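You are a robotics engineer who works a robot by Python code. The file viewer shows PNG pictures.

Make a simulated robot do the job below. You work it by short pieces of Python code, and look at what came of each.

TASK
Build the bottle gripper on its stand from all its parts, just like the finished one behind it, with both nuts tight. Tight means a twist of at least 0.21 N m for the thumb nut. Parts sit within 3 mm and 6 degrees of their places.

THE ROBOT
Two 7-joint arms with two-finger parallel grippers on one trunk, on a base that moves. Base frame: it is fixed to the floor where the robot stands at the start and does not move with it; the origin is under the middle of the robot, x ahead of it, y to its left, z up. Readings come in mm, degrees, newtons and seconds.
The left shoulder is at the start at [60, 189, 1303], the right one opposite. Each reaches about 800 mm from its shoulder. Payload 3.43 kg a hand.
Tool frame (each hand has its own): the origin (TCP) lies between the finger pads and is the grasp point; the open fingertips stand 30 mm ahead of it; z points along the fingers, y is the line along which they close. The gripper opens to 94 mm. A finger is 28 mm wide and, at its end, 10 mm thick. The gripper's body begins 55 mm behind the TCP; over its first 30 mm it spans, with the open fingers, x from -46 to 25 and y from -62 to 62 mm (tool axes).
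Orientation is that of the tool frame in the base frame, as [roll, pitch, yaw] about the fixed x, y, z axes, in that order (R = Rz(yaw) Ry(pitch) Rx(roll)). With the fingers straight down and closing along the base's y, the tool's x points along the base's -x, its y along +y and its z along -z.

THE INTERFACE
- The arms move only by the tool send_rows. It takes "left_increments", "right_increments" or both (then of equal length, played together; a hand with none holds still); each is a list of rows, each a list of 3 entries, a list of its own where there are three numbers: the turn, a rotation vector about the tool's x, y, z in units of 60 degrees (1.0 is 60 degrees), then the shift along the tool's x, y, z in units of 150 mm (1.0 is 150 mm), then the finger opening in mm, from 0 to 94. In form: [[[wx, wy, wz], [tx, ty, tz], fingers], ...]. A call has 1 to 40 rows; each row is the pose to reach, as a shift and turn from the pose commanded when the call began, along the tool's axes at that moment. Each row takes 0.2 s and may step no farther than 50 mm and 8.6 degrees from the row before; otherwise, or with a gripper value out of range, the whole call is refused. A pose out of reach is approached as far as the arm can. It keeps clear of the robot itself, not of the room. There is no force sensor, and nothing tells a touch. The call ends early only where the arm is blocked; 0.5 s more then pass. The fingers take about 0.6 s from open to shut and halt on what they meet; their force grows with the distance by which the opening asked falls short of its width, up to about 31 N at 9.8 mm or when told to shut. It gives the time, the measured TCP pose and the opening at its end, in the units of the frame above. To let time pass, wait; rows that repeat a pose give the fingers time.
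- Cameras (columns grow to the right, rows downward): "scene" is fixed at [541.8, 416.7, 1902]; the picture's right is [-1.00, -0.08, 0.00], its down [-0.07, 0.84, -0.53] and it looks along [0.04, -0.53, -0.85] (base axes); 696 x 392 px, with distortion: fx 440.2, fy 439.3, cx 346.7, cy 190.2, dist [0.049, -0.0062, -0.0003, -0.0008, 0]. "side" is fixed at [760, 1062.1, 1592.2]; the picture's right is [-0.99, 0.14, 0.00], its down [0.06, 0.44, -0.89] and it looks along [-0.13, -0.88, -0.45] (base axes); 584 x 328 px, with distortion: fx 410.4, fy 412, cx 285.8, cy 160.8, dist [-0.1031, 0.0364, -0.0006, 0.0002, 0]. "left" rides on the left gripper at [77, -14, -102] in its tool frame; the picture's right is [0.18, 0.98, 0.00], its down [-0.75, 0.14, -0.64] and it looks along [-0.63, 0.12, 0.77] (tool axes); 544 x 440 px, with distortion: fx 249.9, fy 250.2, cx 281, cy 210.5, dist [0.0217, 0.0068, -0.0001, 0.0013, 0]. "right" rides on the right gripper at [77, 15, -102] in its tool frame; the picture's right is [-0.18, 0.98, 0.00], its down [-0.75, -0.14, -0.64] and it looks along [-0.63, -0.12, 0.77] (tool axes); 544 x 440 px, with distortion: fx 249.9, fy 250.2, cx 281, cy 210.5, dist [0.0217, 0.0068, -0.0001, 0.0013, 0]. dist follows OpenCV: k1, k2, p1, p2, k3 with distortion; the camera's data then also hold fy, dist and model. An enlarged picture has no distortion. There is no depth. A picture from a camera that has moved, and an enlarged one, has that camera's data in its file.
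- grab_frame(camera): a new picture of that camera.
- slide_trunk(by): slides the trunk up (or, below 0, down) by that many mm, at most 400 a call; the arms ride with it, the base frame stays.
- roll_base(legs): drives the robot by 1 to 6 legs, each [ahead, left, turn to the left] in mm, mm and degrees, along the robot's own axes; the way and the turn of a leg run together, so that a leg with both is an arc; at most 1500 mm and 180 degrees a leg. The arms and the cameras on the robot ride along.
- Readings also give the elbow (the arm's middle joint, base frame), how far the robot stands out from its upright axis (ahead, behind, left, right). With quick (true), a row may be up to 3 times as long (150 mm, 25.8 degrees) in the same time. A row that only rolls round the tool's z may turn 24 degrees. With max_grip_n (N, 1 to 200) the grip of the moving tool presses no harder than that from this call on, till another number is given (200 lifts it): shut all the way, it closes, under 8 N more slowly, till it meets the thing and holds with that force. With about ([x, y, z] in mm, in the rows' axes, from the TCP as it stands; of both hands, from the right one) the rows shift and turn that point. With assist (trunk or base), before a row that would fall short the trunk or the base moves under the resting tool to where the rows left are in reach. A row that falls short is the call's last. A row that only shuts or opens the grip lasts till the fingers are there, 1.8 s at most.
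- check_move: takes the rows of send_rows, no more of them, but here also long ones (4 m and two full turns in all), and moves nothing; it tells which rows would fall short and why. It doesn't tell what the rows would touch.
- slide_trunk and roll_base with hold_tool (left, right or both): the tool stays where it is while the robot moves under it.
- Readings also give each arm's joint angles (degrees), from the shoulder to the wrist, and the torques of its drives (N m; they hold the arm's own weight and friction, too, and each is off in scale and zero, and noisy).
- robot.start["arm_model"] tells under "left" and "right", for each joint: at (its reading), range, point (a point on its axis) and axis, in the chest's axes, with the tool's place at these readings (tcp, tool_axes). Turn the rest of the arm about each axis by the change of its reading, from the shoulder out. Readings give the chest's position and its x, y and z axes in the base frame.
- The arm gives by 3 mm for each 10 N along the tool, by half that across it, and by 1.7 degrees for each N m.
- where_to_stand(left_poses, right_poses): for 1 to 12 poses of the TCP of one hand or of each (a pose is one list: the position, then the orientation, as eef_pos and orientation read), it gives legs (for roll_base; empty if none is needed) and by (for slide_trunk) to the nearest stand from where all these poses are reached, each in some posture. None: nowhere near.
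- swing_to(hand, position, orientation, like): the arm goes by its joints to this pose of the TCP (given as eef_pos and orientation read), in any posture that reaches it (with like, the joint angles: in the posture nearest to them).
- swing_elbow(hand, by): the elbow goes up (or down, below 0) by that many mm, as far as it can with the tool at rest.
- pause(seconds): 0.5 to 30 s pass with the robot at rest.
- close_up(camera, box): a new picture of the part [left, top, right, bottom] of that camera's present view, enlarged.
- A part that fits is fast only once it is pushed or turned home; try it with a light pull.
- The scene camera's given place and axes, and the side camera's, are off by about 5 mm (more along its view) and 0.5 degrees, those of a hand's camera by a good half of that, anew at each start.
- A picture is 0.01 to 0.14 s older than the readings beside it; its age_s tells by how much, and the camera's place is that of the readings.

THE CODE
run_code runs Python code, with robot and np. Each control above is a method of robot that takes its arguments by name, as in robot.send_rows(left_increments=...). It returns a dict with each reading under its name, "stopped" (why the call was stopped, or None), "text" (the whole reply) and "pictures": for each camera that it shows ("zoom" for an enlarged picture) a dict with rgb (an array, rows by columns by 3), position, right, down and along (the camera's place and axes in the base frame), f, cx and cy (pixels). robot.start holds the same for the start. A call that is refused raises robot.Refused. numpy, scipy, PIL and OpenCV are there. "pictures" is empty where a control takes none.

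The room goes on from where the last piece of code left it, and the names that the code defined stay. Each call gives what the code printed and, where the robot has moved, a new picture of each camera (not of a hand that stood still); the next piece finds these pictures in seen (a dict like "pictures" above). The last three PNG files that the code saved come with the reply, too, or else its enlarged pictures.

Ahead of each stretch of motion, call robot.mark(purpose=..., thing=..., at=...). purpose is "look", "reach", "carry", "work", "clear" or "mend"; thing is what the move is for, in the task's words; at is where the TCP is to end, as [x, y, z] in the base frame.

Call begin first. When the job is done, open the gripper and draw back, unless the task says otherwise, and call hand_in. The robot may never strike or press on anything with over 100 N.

Request:
begin()

```text
The code runs in /workdir/runs/start0.
t: 0.0
left_eef_pos: [350.6, -3.1, 1168.5]
left_orientation: [-179.9, 0.0, -180.0]
left_gripper_width: 93.8
left_joint angles: [-33.3, 15.6, 17.3, 110.7, 0.1, 36.3, 33.3]
left_joint torques: [-0.36, -9.92, -7.26, -3.81, -0.04, 0.02, -0.04]
left_elbow: [194.0, 99.4, 1568.5]
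right_eef_pos: [292.1, -387.9, 1180.1]
right_orientation: [179.9, -0.1, -180.0]
right_gripper_width: 94.1
right_joint angles: [40.6, 8.5, 16.4, 120.8, 0.0, 34.4, -40.6]
right_joint torques: [-0.32, -7.18, -7.07, -1.95, -0.15, 0.07, -0.03]
right_elbow: [151.0, -268.2, 1590.4]
trunk travel left (down, up): [-875.0, 115.0]
robot x, y, heading: [-4.6, -1.3, -0.1]
stands out: [405.0, 230.0, 278.0, 449.0]
chest position: [0.0, -1.4, 1302.4]
chest axes: [[1.0, 0.0, -0.0009], [0.0, 1.0, 0.0011], [0.0009, -0.0011, 1.0]]
at 0 s; pictures: scene, right, left, side
```

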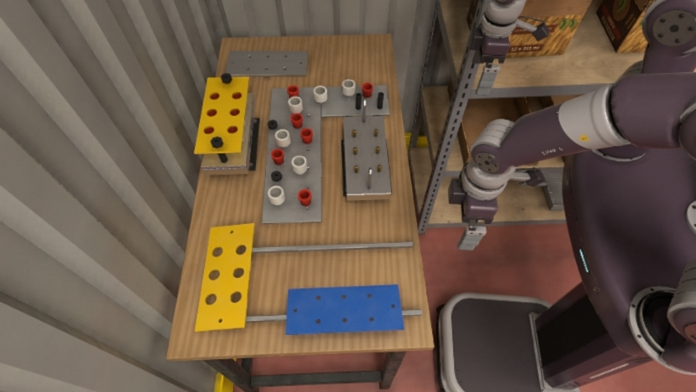

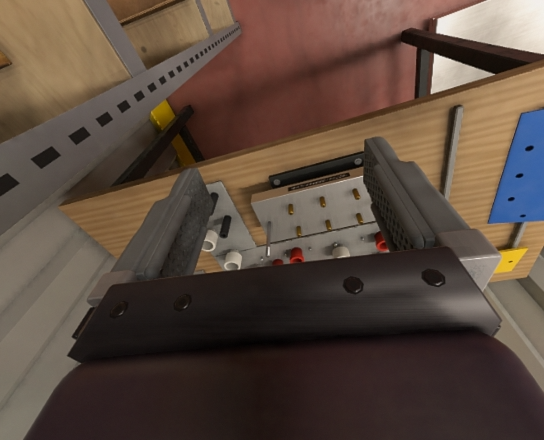

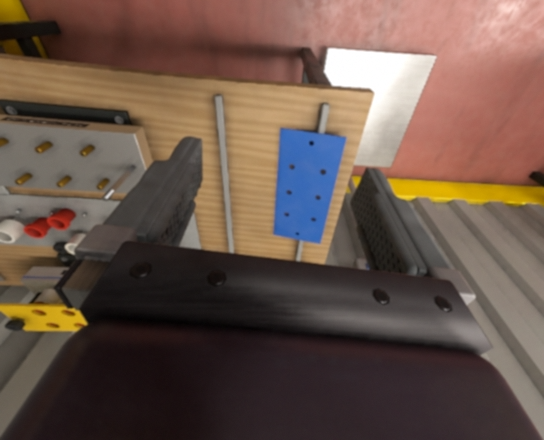

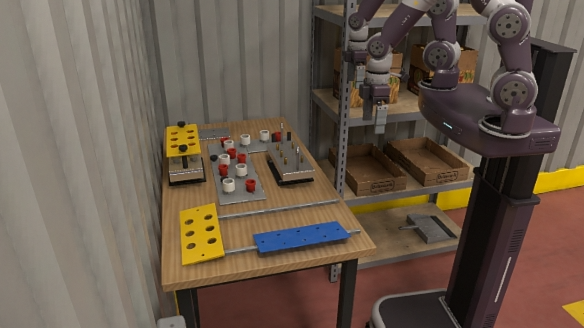

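```python
from PIL import Image
print(robot.start.keys())
print(robot.start['arm_model'])
def save(p,name):
    Image.fromarray(np.asarray(p['rgb']).astype(np.uint8)).save(name)
def zoom(cam,box,name=None):
    r=robot.close_up(camera=cam,box=box)
    p=r['pictures']['zoom']
    if name: save(p,name)
    return p
z1=zoom('scene',[180,60,290,190],'a.png')
z2=zoom('scene',[255,70,405,230],'b.png')
z3=zoom('side',[155,110,255,195],'c.png')
for z in (z1,z2,z3): print({k:(v if k!='rgb' else v.shape) for k,v in z.items()})
```

```text
dict_keys(['stopped', 'text', 't', 'left_eef_pos', 'left_orientation', 'left_gripper_width', 'left_joint angles', 'left_joint torques', 'left_elbow', 'right_eef_pos', 'right_orientation', 'right_gripper_width', 'right_joint angles', 'right_joint torques', 'right_elbow', 'trunk travel left (down, up)', 'robot x, y, heading', 'stands out', 'chest position', 'chest axes', 'pictures', 'arm_model'])
{'left': {'at': [-33.35, 15.55, 17.34, 110.73, 0.06, 36.26, 33.28], 'range': [[-129.0, 129.0], [-18.0, 155.0], [-26.0, 95.0], [2.0, 147.0], [-164.0, 164.0], [-115.0, 55.0], [-172.0, 172.0]], 'point': [[58.9, 190.1, -99.7], [58.8, 190.2, 0.3], [94.2, 167.0, 153.3], [190.4, 103.7, 267.9], [256.7, 60.1, 218.9], [348.0, -0.1, 70.9], [348.1, -0.2, 0.9]], 'axis': [[-0.0009, 0.0011, 1.0], [0.5497, 0.8354, -0.0004], [0.5497, 0.8354, -0.0004], [0.5497, 0.8354, -0.0004], [-0.4962, 0.3269, 0.8043], [0.549, 0.8358, -0.001], [-0.0022, 0.0027, 1.0]], 'slides': [False, False, False, False, False, False, False], 'tcp': [348.4, -0.6, -134.1], 'tool_axes': [[-1.0, 0.0002, -0.0022], [0.0002, 1.0, -0.0027], [0.0022, -0.0027, -1.0]]}, 'right': {'at': [40.58, 8.47, 16.37, 120.76, -0.01, 34.4, -40.58], 'range': [[-129.0, 129.0], [-18.0, 155.0], [-26.0, 95.0], [2.0, 147.0], [-164.0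, 164.0], [-115.0, 55.0], [-172.0, 172.0]], 'point': [[58.9, -187.6, -99.3], [58.8, -187.5, 0.7], [76.4, -202.5, 157.7], [150.8, -266.2, 287.4], [209.7, -316.7, 235.6], [288.8, -384.5, 84.0], [288.9, -384.6, 14.0]], 'axis': [[0.0009, -0.0011, -1.0], [0.6506, 0.7594, -0.0002], [0.6506, 0.7594, -0.0002], [0.6506, 0.7594, -0.0002], [0.4298, -0.3684, -0.8243], [0.6505, 0.7595, -0.0003], [0.0009, -0.0011, -1.0]], 'slides': [False, False, False, False, False, False, False], 'tcp': [289.0, -384.7, -121.0], 'tool_axes': [[-1.0, -0.0001, -0.0009], [-0.0001, 1.0, -0.0011], [0.0009, -0.0011, -1.0]]}}
{'position': array([ 541.8,  416.7, 1902. ]), 'right': array([-0.9965, -0.0837,  0.    ]), 'down': array([-0.0707,  0.8425, -0.534 ]), 'along': array([ 0.0447, -0.5321, -0.8455]), 'f': 1322.6, 'cx': 681.1, 'cy': 389.9, 'age_s': 0.114, 'rgb': (390, 696, 3)}
{'position': array([ 541.8,  416.7, 1902. ]), 'right': array([-0.9965, -0.0837,  0.    ]), 'down': array([-0.0707,  0.8425, -0.534 ]), 'along': array([ 0.0447, -0.5321, -0.8455]), 'f': 1072.6, 'cx': 388.4, 'cy': 292.3, 'age_s': 0.114, 'rgb': (390, 696, 3)}
{'position': array([ 760. , 1062.1, 1592.2]), 'right': array([-0.99  ,  0.1412,  0.    ]), 'down': array([ 0.0634,  0.4444, -0.8936]), 'along': array([-0.1262, -0.8846, -0.4489]), 'f': 1569.5, 'cx': 604.0, 'cy': 195.5, 'age_s': 0.097, 'rgb': (327, 584, 3)}
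at 0 s; pictures: a.png, b.png, c.png
```

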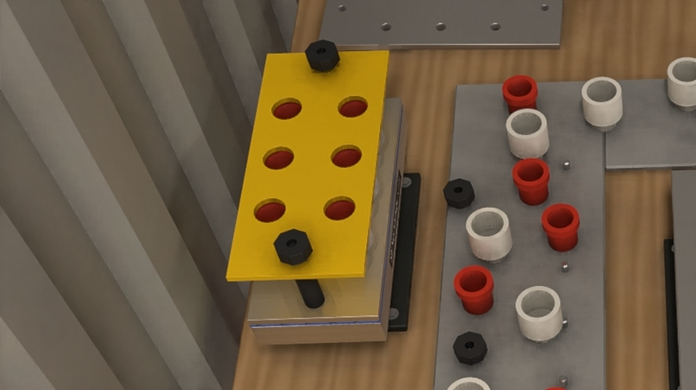

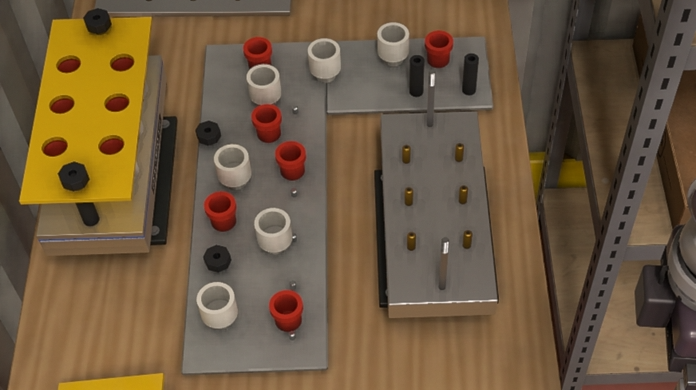

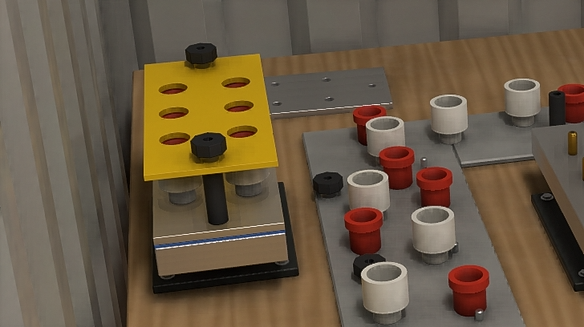

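```python
def zs(cam,cx,cy,w,name,sc=2):
    W,H={'scene':(696,392),'side':(584,328),'left':(544,440),'right':(544,440)}[cam]
    h=w*H/W
    p=zoom(cam,[cx-w/2,cy-h/2,cx+w/2,cy+h/2])
    im=Image.fromarray(np.asarray(p['rgb']).astype(np.uint8))
    if name: im.resize((im.width*sc,im.height*sc),Image.BICUBIC).save(name)
    return p
za=zs('side',187,165,80,'a.png')
zb=zs('scene',232,148,110,'b.png')
zc=zs('side',290,158,97,'c.png')
```

```text
at 0 s; pictures: a.png, b.png, c.png
```

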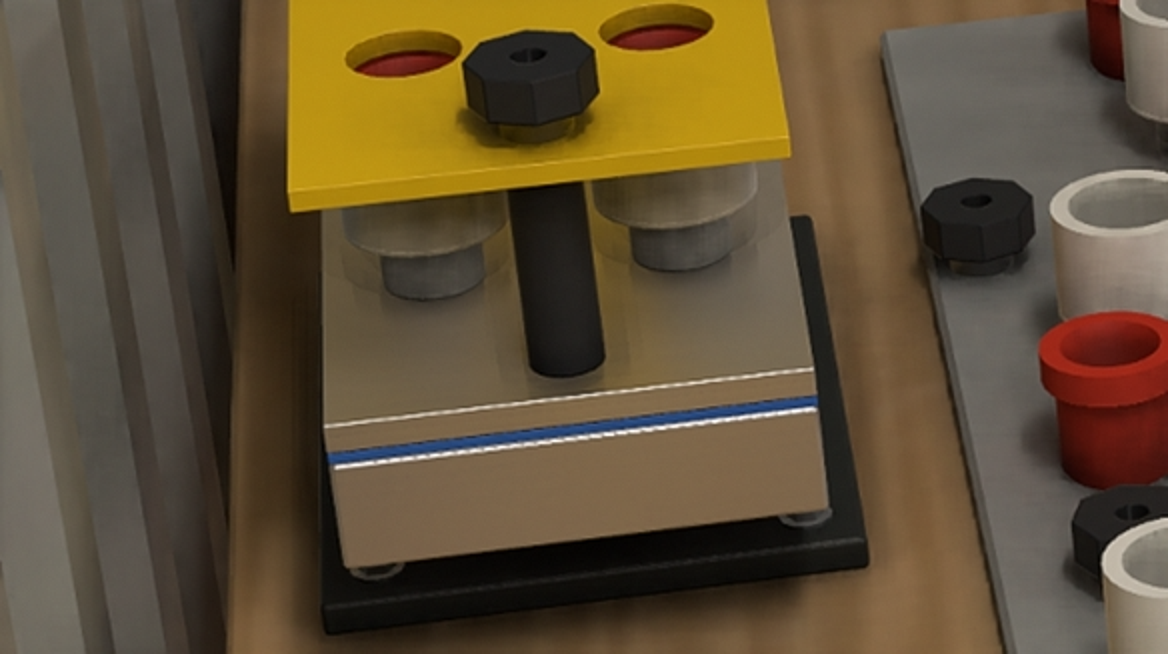

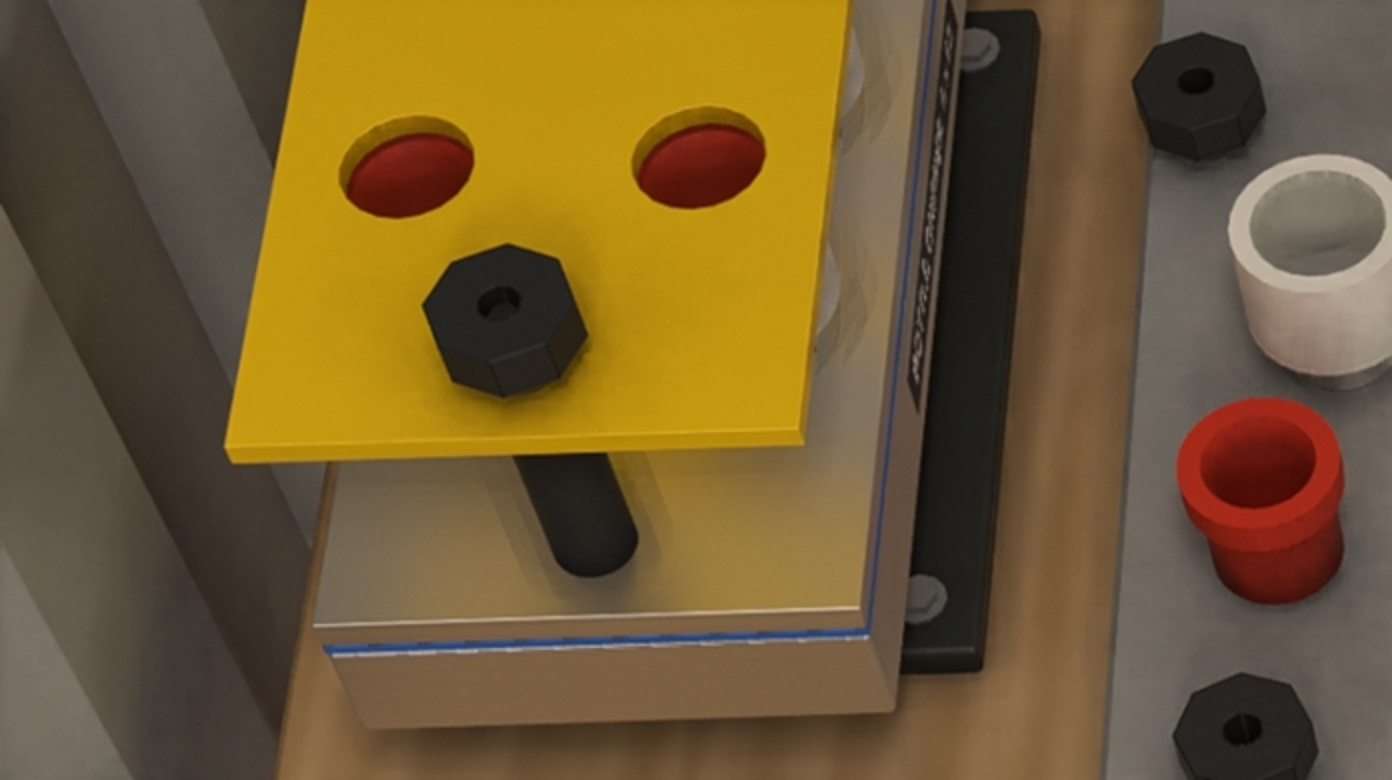

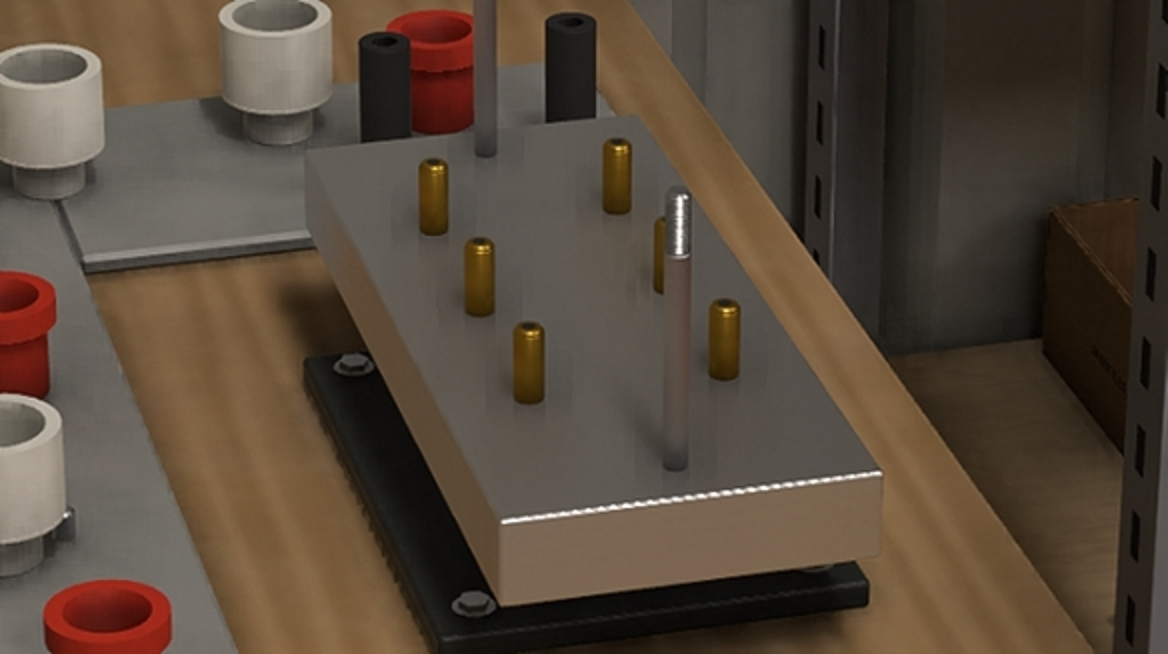

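```python
za=zs('scene',268,70,116,'a.png')
zb=zs('scene',235,278,200,'b.png')
zc=zs('scene',345,298,180,'c.png')
```

```text
at 0 s; pictures: a.png, b.png, c.png
```

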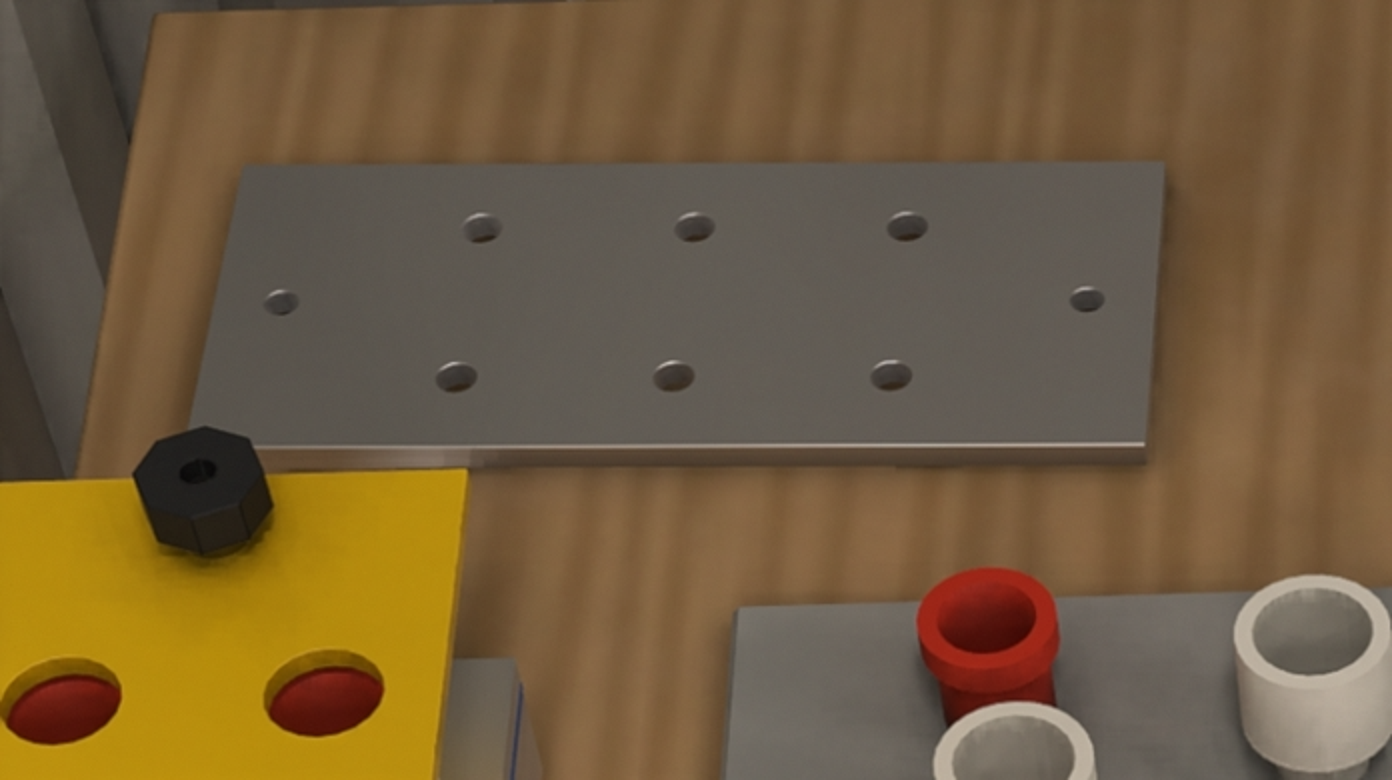

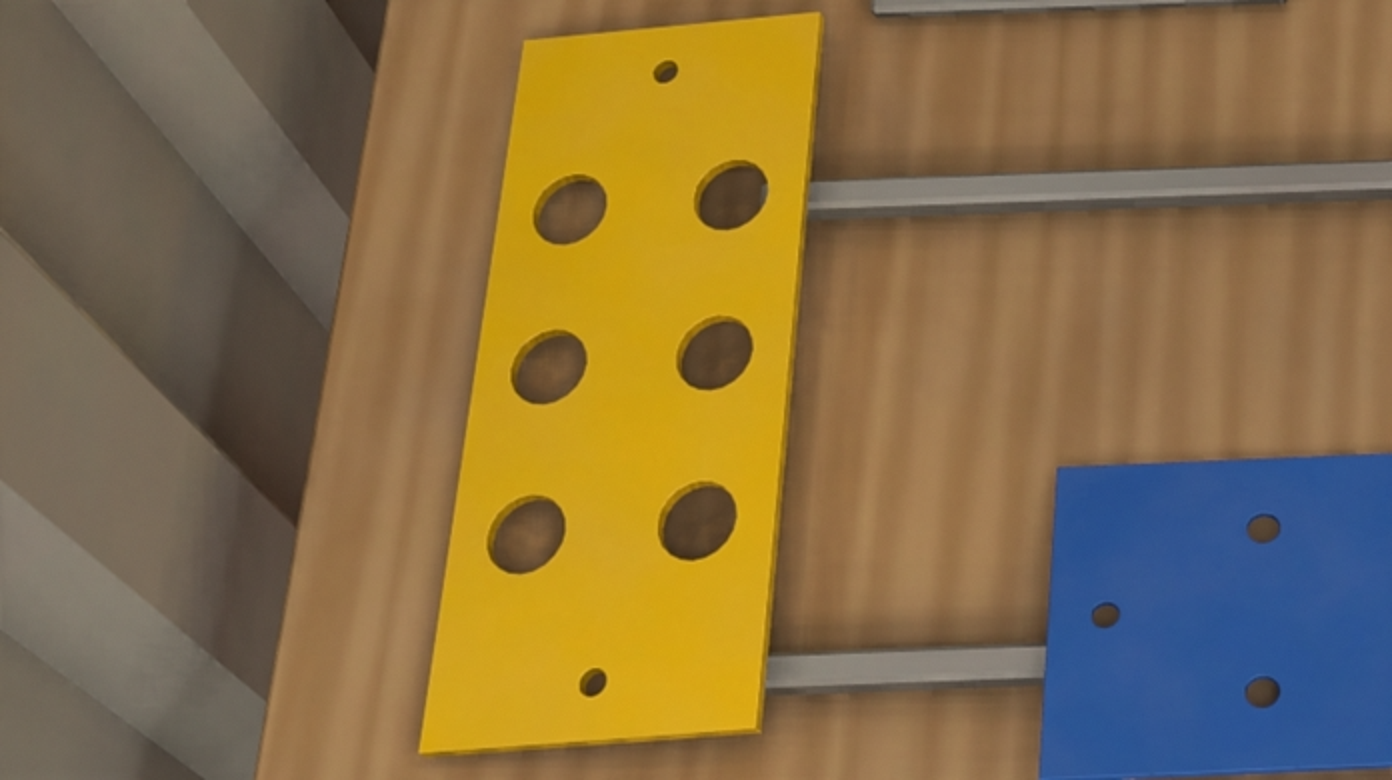

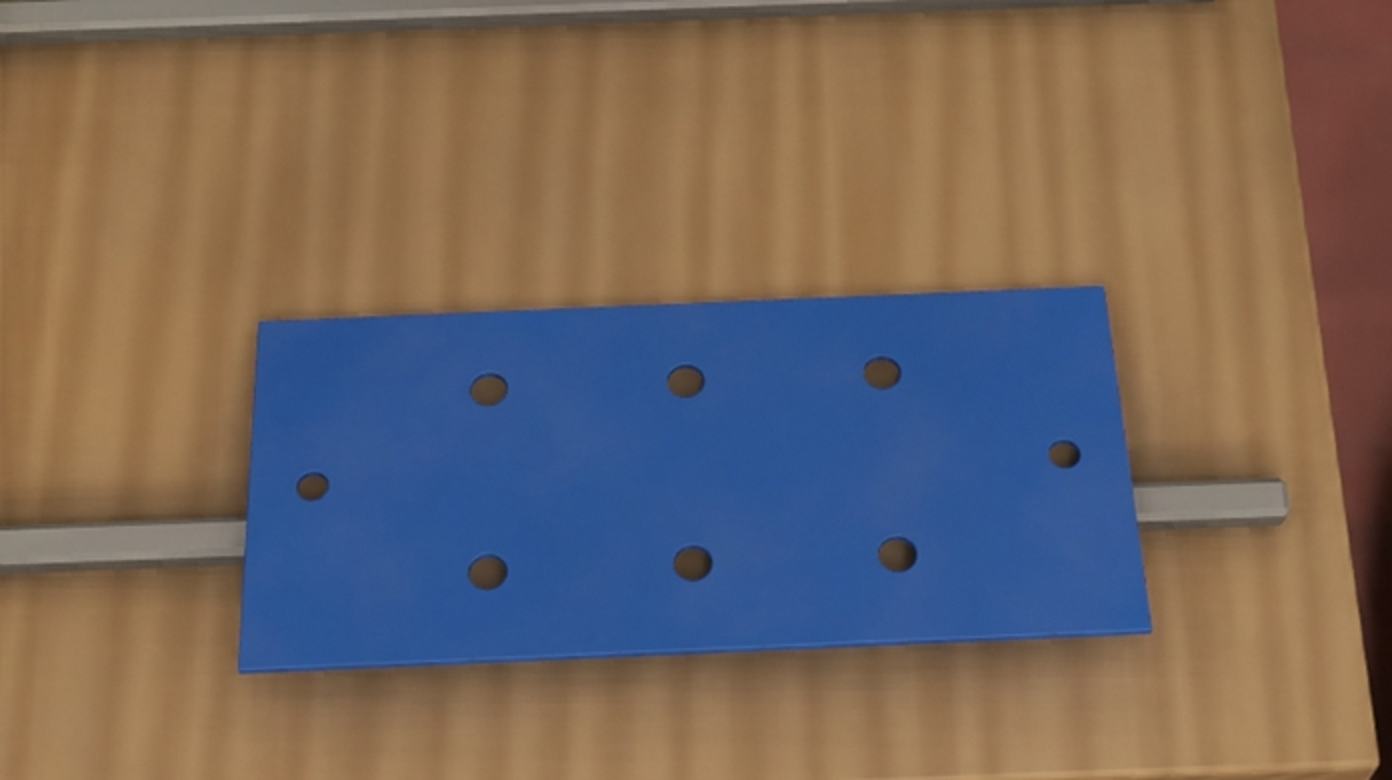

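```python
za=zs('side',222,140,97,'a.png')
zb=zs('side',215,232,130,'b.png')
zc=zs('side',305,232,130,'c.png')
```

```text
at 0 s; pictures: a.png, b.png, c.png
```

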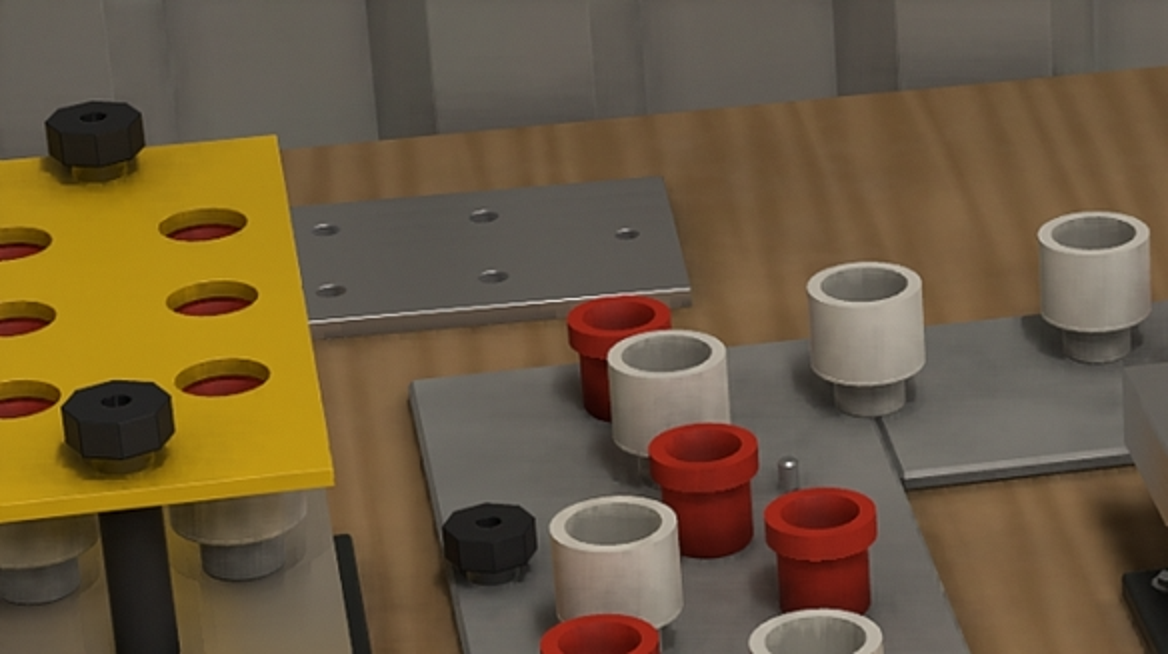

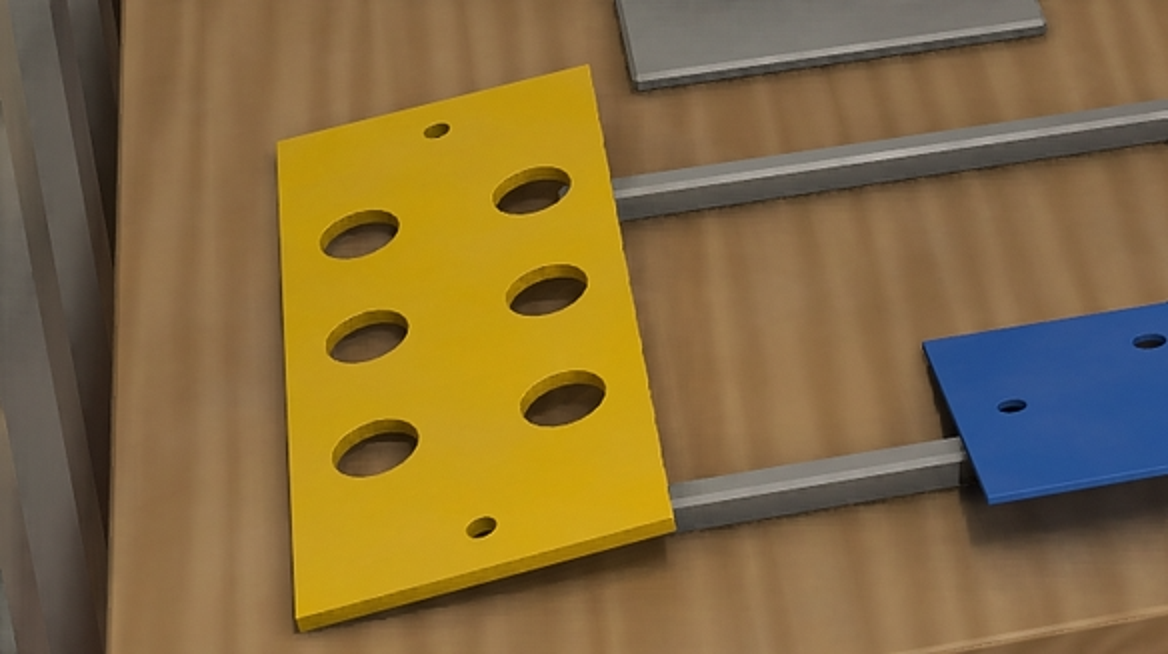

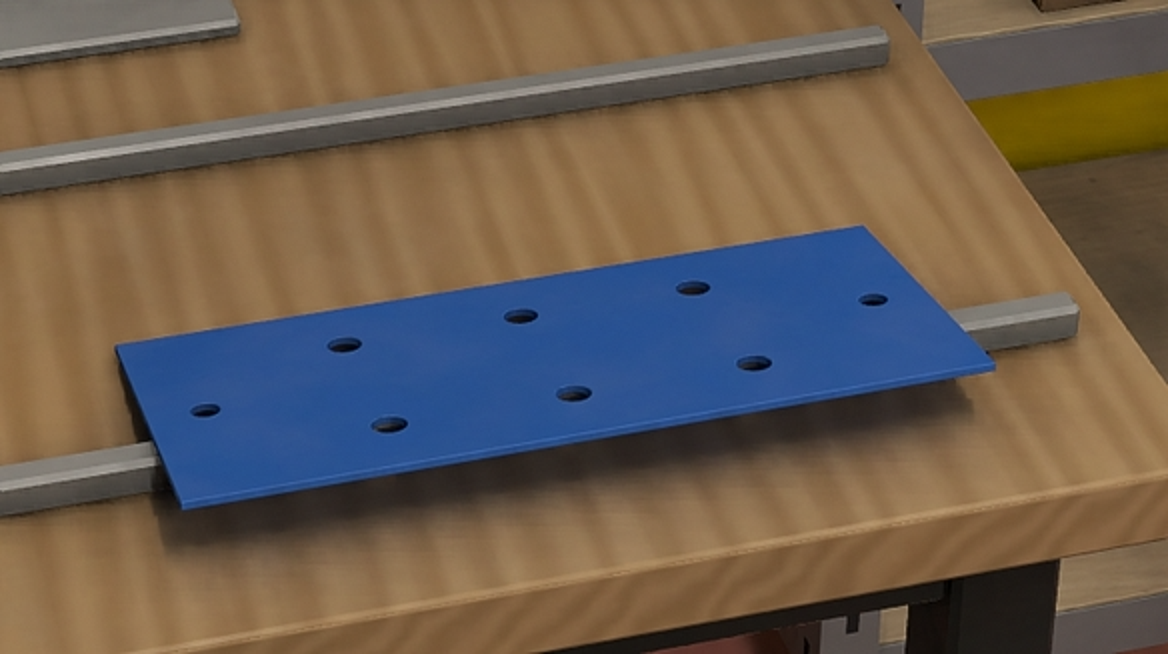

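```python
import cv2
from scipy.spatial.transform import Rotation as Rot
np.set_printoptions(precision=2,suppress=True,linewidth=160)
print({k:(v if k!='rgb' else v.shape) for k,v in robot.start['pictures']['left'].items()})
def ray(p,u,v,sc=1):
    u=(u+0.5)/sc-0.5; v=(v+0.5)/sc-0.5
    if p.get('dist') is not None:
        K=np.array([[p['f'],0,p['cx']],[0,p.get('fy',p['f']),p['cy']],[0,0,1]])
        x,y=cv2.undistortPoints(np.array([[[u,v]]],float),K,np.array(p['dist'],float))[0,0]
    else:
        x=(u-p['cx'])/p['f']; y=(v-p['cy'])/p['f']
    d=np.array(p['along'])+x*np.array(p['right'])+y*np.array(p['down'])
    return np.array(p['position'],float),d/np.linalg.norm(d)
def tri(*rays):
    A=np.zeros((3,3));b=np.zeros(3)
    for o,d in rays:
        M=np.eye(3)-np.outer(d,d);A+=M;b+=M@o
    X=np.linalg.solve(A,b)
    e=[np.linalg.norm(np.cross(X-o,d)) for o,d in rays]
    return X,max(e)
def atz(r,z):
    o,d=r; return o+d*(z-o[2])/d[2]
S_steel=zs('scene',268,70,116,None); S_yel=zs('scene',235,278,200,None); S_blue=zs('scene',345,298,180,None)
D_steel=za;D_yel=zb;D_blue=zc
def T(name,p1,a,p2,b):
    X,e=tri(ray(p1,*a,sc=2),ray(p2,*b,sc=2)); print(name,X,round(e,1)); return X
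for n,a,b in [('c1',(259,322),(115,346)),('c2',(1103,287),(863,226)),('c3',(1151,630),(995,366)),('c4',(239,668),(183,502)),
  ('h1',(312,486),(205,410)),('h2',(1064,454),(873,299)),('n1',(488,389),(344,345)),('n2',(685,381),(520,316)),('n3',(882,372),(692,288)),('n4',(487,572),(389,425)),('n5',(692,563),(573,394)),('n6',(897,554),(753,363)),('railend',(1284,482),(1070,294))]:
    T('blue '+n,S_blue,a,D_blue,b)
for n,a,b in [('c1',(524,41),(277,142)),('c2',(820,13),(588,65)),('c3',(758,729),(673,518)),('c4',(419,750),(297,619)),
  ('h1',(665,71),(436,130)),('h2',(593,682),(481,527)),('n1',(570,209),(360,234)),('n2',(549,367),(367,336)),('n3',(526,534),(375,448)),('n4',(731,195),(531,190)),('n5',(715,353),(547,290)),('n6',(698,521),(563,398))]:
    T('yel '+n,S_yel,a,D_yel,b)
for n,a,b in [('c2',(1164,162),(662,177)),('c3',(1144,443),(689,289)),('h2',(1087,298),(626,233)),('n3',(907,226),(483,215)),('n6',(891,375),(493,276)),('n2',(694,227),(325,229)),('n5',(673,376),(330,290))]:
    T('steel '+n,S_steel,a,D_steel,b)
```

```text
{'position': array([ 274.1,  -17.6, 1268.9]), 'right': array([-0.18,  0.98, -0.  ]), 'down': array([0.75, 0.14, 0.64]), 'along': array([ 0.63,  0.12, -0.77]), 'f': 249.9, 'cx': 281.0, 'cy': 210.5, 'fy': 250.2, 'dist': array([ 0.02,  0.01, -0.  ,  0.  ,  0.  ]), 'model': 'radial', 'age_s': 0.036, 'rgb': (440, 544, 3)}
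blue c1 [718.45  50.6  837.58] 0.6
blue c2 [446.62  14.63 834.97] 0.2
blue c3 [432.47 130.28 858.07] 0.9
blue c4 [704.12 165.88 861.97] 0.3
blue h1 [692.08 105.91 850.  ] 0.2
blue h2 [459.11  75.22 847.96] 0.6
blue n1 [641.67  68.12 842.77] 0.3
blue n2 [579.56  60.01 842.34] 0.1
blue n3 [517.24  51.37 841.4 ] 0.4
blue n4 [634.3  129.33 855.58] 0.1
blue n5 [572.25 121.05 854.86] 0.4
blue n6 [509.97 112.84 854.51] 0.6
blue railend [389.7   77.22 844.38] 0.5
yel c1 [ 949.95 -100.61  842.48] 2.2
yel c2 [ 834.   -115.64  856.16] 1.6
yel c3 [802.58 156.77 857.49] 0.1
yel c4 [919.19 170.18 843.21] 1.2
yel h1 [890.14 -88.96 849.7 ] 1.9
yel h2 [863.39 144.3  851.03] 0.7
yel n1 [914.16 -30.66 846.02] 1.8
yel n2 [907.09  31.76 846.54] 1.4
yel n3 [900.21  93.83 846.71] 1.2
yel n4 [853.18 -38.22 853.62] 1.4
yel n5 [845.9   24.02 853.76] 1.2
yel n6 [838.77  86.39 854.37] 0.7
steel c2 [ 779.94 -815.4   844.02] 4.2
steel c3 [ 770.97 -698.91  843.19] 3.6
steel h2 [ 794.69 -754.4   845.25] 3.9
steel n3 [ 851.11 -778.89  846.38] 4.0
steel n6 [ 846.27 -717.62  845.5 ] 3.9
steel n2 [ 913.02 -772.78  846.65] 4.2
steel n5 [ 908.26 -711.08  846.26] 3.9
at 0 s; pictures: 014_zoom.png, 015_zoom.png, 016_zoom.png
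```

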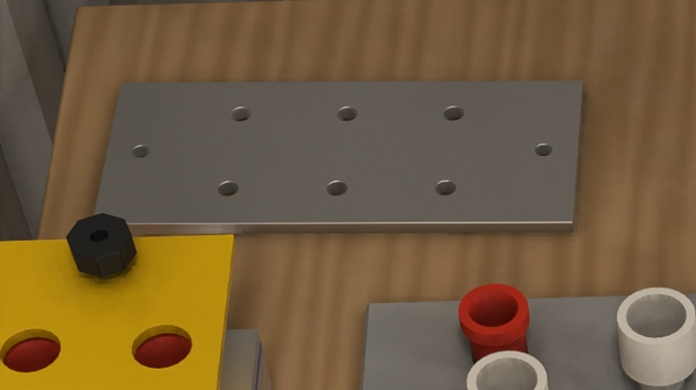

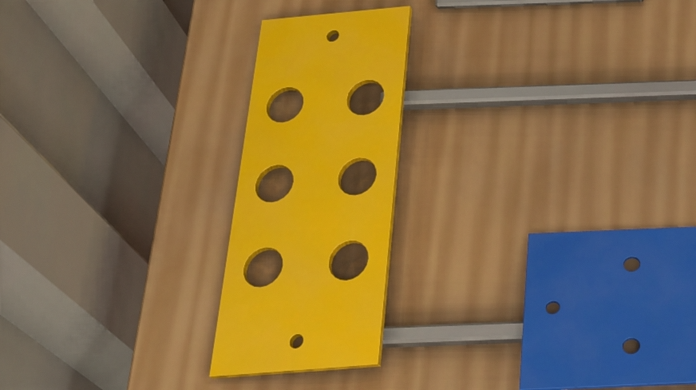

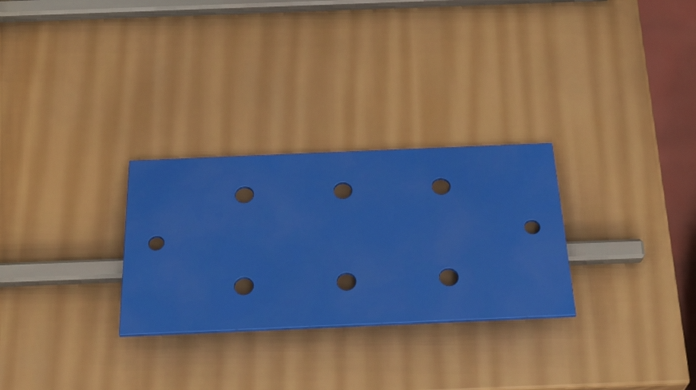

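```python
S0=robot.grab_frame(camera='scene')['pictures']['scene']; D0=robot.grab_frame(camera='side')['pictures']['side']
def big(p,name,sc=2):
    im=Image.fromarray(np.asarray(p['rgb']).astype(np.uint8)); im.resize((im.width*sc,im.height*sc),Image.BICUBIC).save(name)
big(S0,'a.png'); big(D0,'b.png')
print(S0['dist'],D0['dist'])
```

```text
[ 0.05 -0.01 -0.   -0.    0.  ] [-0.1   0.04 -0.    0.    0.  ]
at 0 s; pictures: a.png, b.png
```

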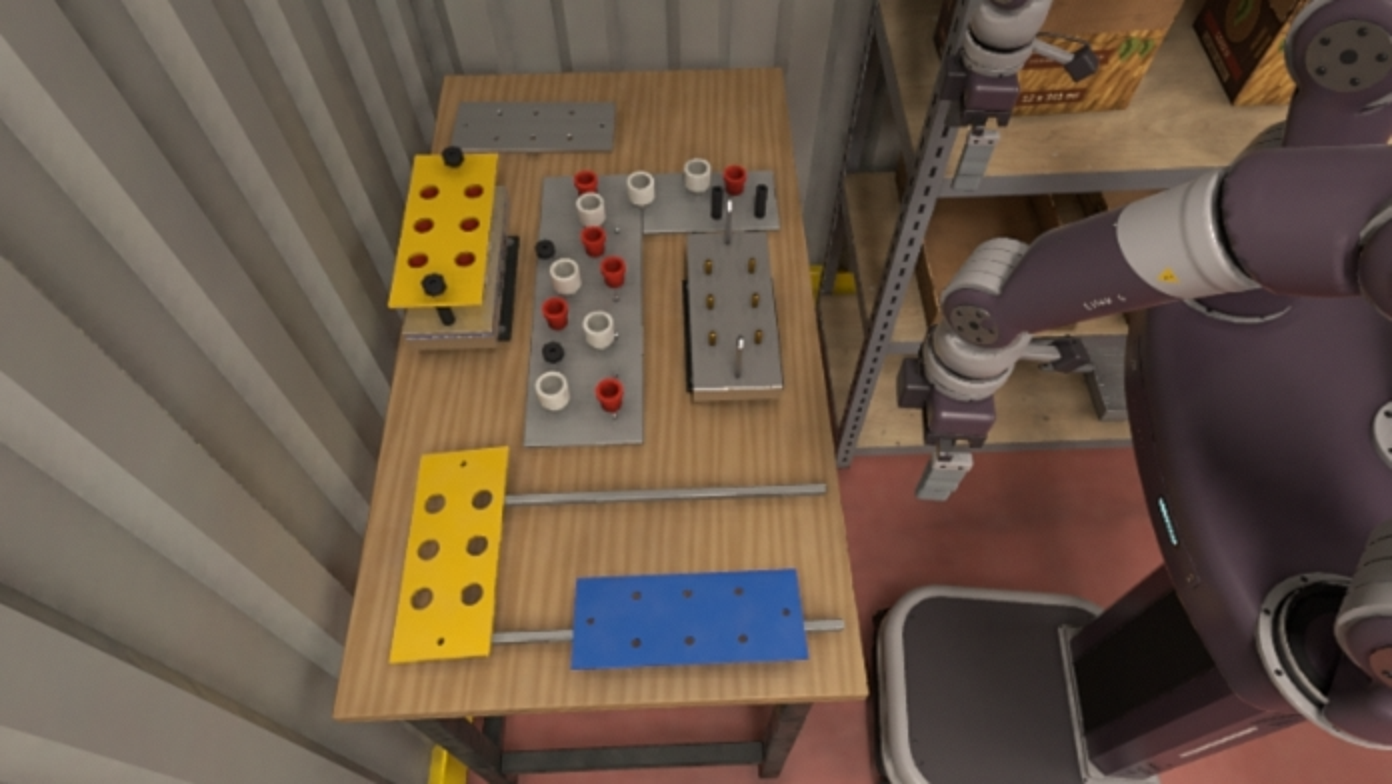

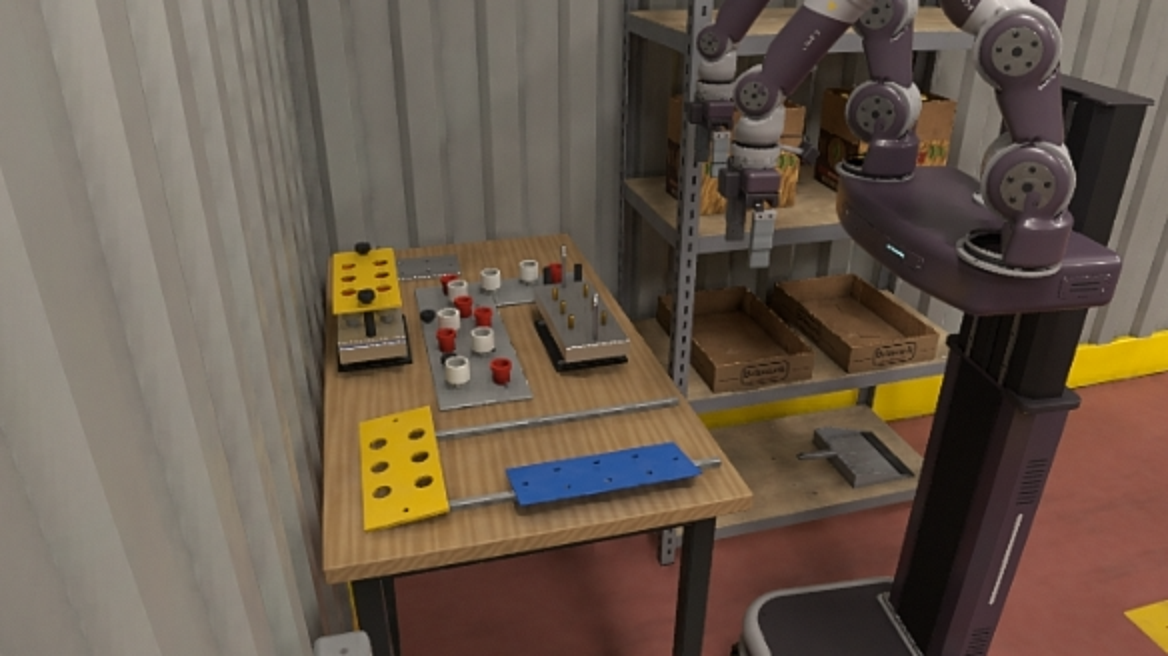

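```python
for n,a,b in [('tab FL',(868,694),(752,492)),('tab BL',(334,717),(325,570)),('tab FR',(783,67),(567,234)),('shelf foot',(843,466),(668,563)),('shelf lvl',(932,178),(692,240)),
  ('stud L top',(740,338),(596,295)),('stud R top',(730,202),(564,247)),('man FL',(782,386),(628,339)),('man BL',(693,389),(565,347))]:
    T(n,S0,a,D0,b)
print(atz(ray(S0,445,75,2),836), atz(ray(S0,783,67,2),836))
print('post',[atz(ray(S0,*a,2),z) for a,z in [((843,466),0)]])
Sa=zs('scene',330,110,130,'a.png'); Sb=zs('scene',295,150,116,'b.png'); Sc=zs('scene',295,195,116,'c.png')
```

```text
tab FL [362.88 158.13 837.29] 2.4
tab BL [967.48 232.85 835.58] 1.3
tab FR [ 489.04 -953.61  830.  ] 3.1
shelf foot [ 268.45 -553.7    28.5 ] 0.5
shelf lvl [ 264.63 -571.02  946.24] 3.6
stud L top [ 535.62 -226.3   988.87] 1.8
stud R top [ 562.11 -455.72  991.08] 2.4
man FL [ 476.67 -213.16  904.03] 0.0
man BL [ 593.78 -197.34  905.42] 0.9
[1102.35 -871.02  836.  ] [ 492.23 -947.54  836.  ]
post [array([ 264.76, -568.63,    0.  ])]
at 0 s; pictures: a.png, b.png, c.png
```

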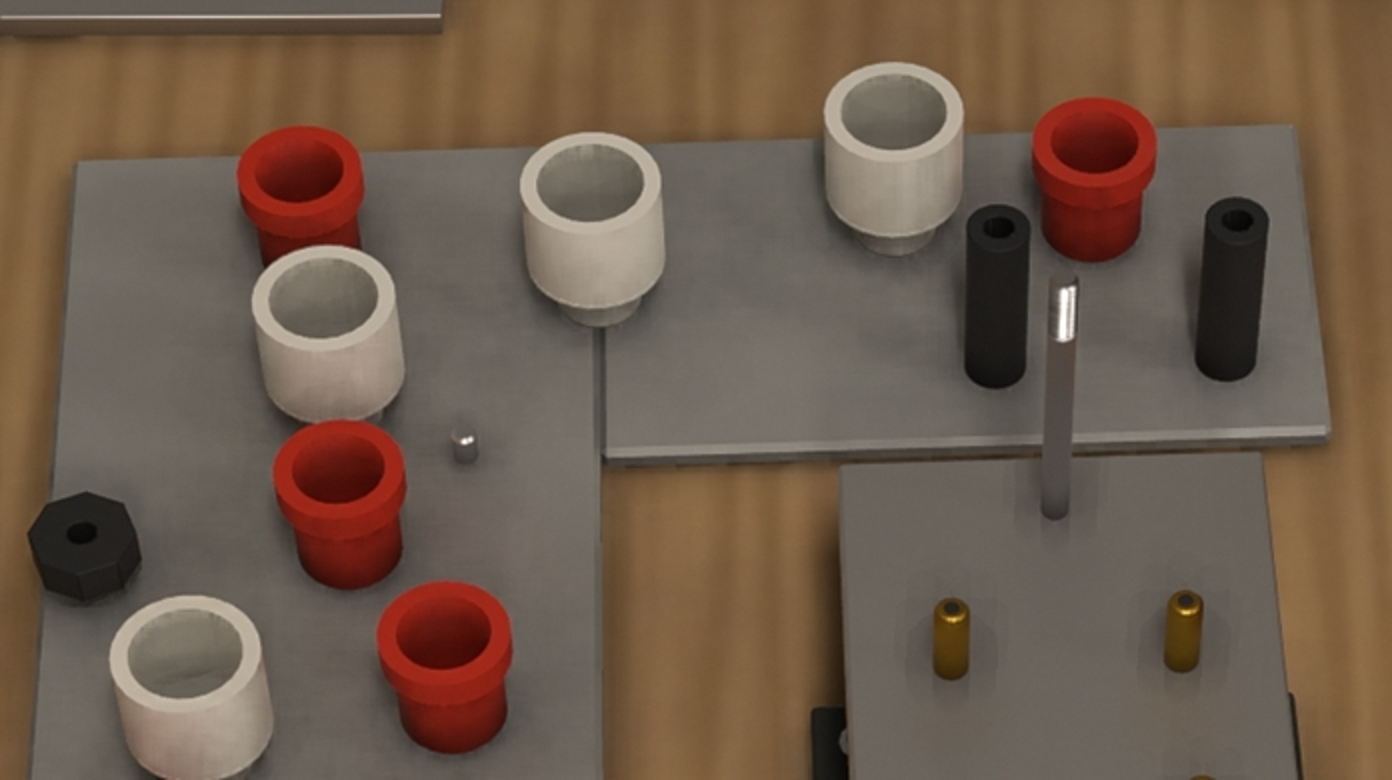

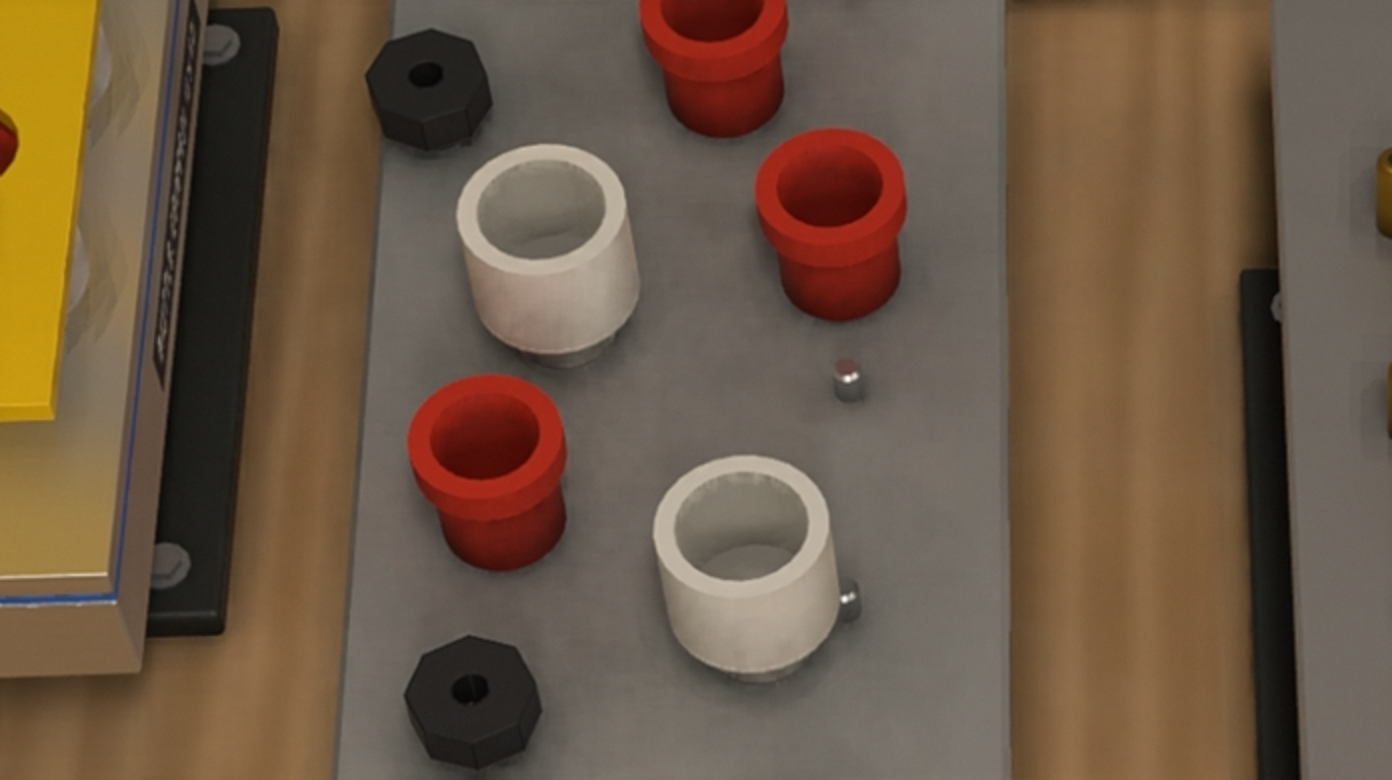

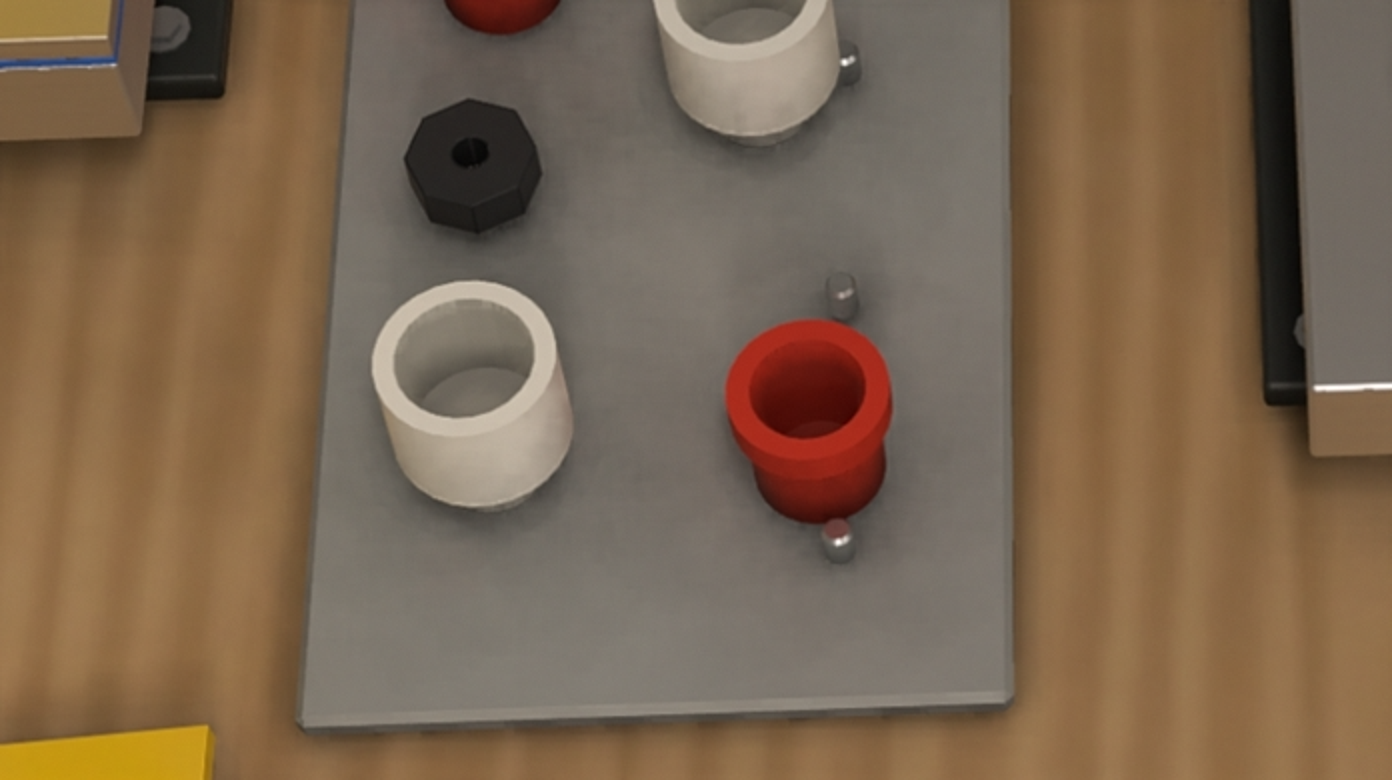

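```python
Ga=zs('side',378,100,150,'a.png'); Gb=zs('scene',490,205,200,'b.png'); Gc=zs('scene',500,55,200,'c.png')
```

```text
Traceback (most recent call last):
  File "code8", line 2, in <module>
    Ga=zs('side',378,100,150,'a.png'); Gb=zs('scene',490,205,200,'b.png'); Gc=zs('scene',500,55,200,'c.png')
                                                                              ~~^^^^^^^^^^^^^^^^^^^^^^^^^^^^
  File "code2", line 5, in zs
    p=zoom(cam,[cx-w/2,cy-h/2,cx+w/2,cy+h/2])
  File "code1", line 8, in zoom
    r=robot.close_up(camera=cam,box=box)
Refused: -1.3218390804597675 is not a number from 0 to 392
at 0 s; pictures: a.png, b.png
```

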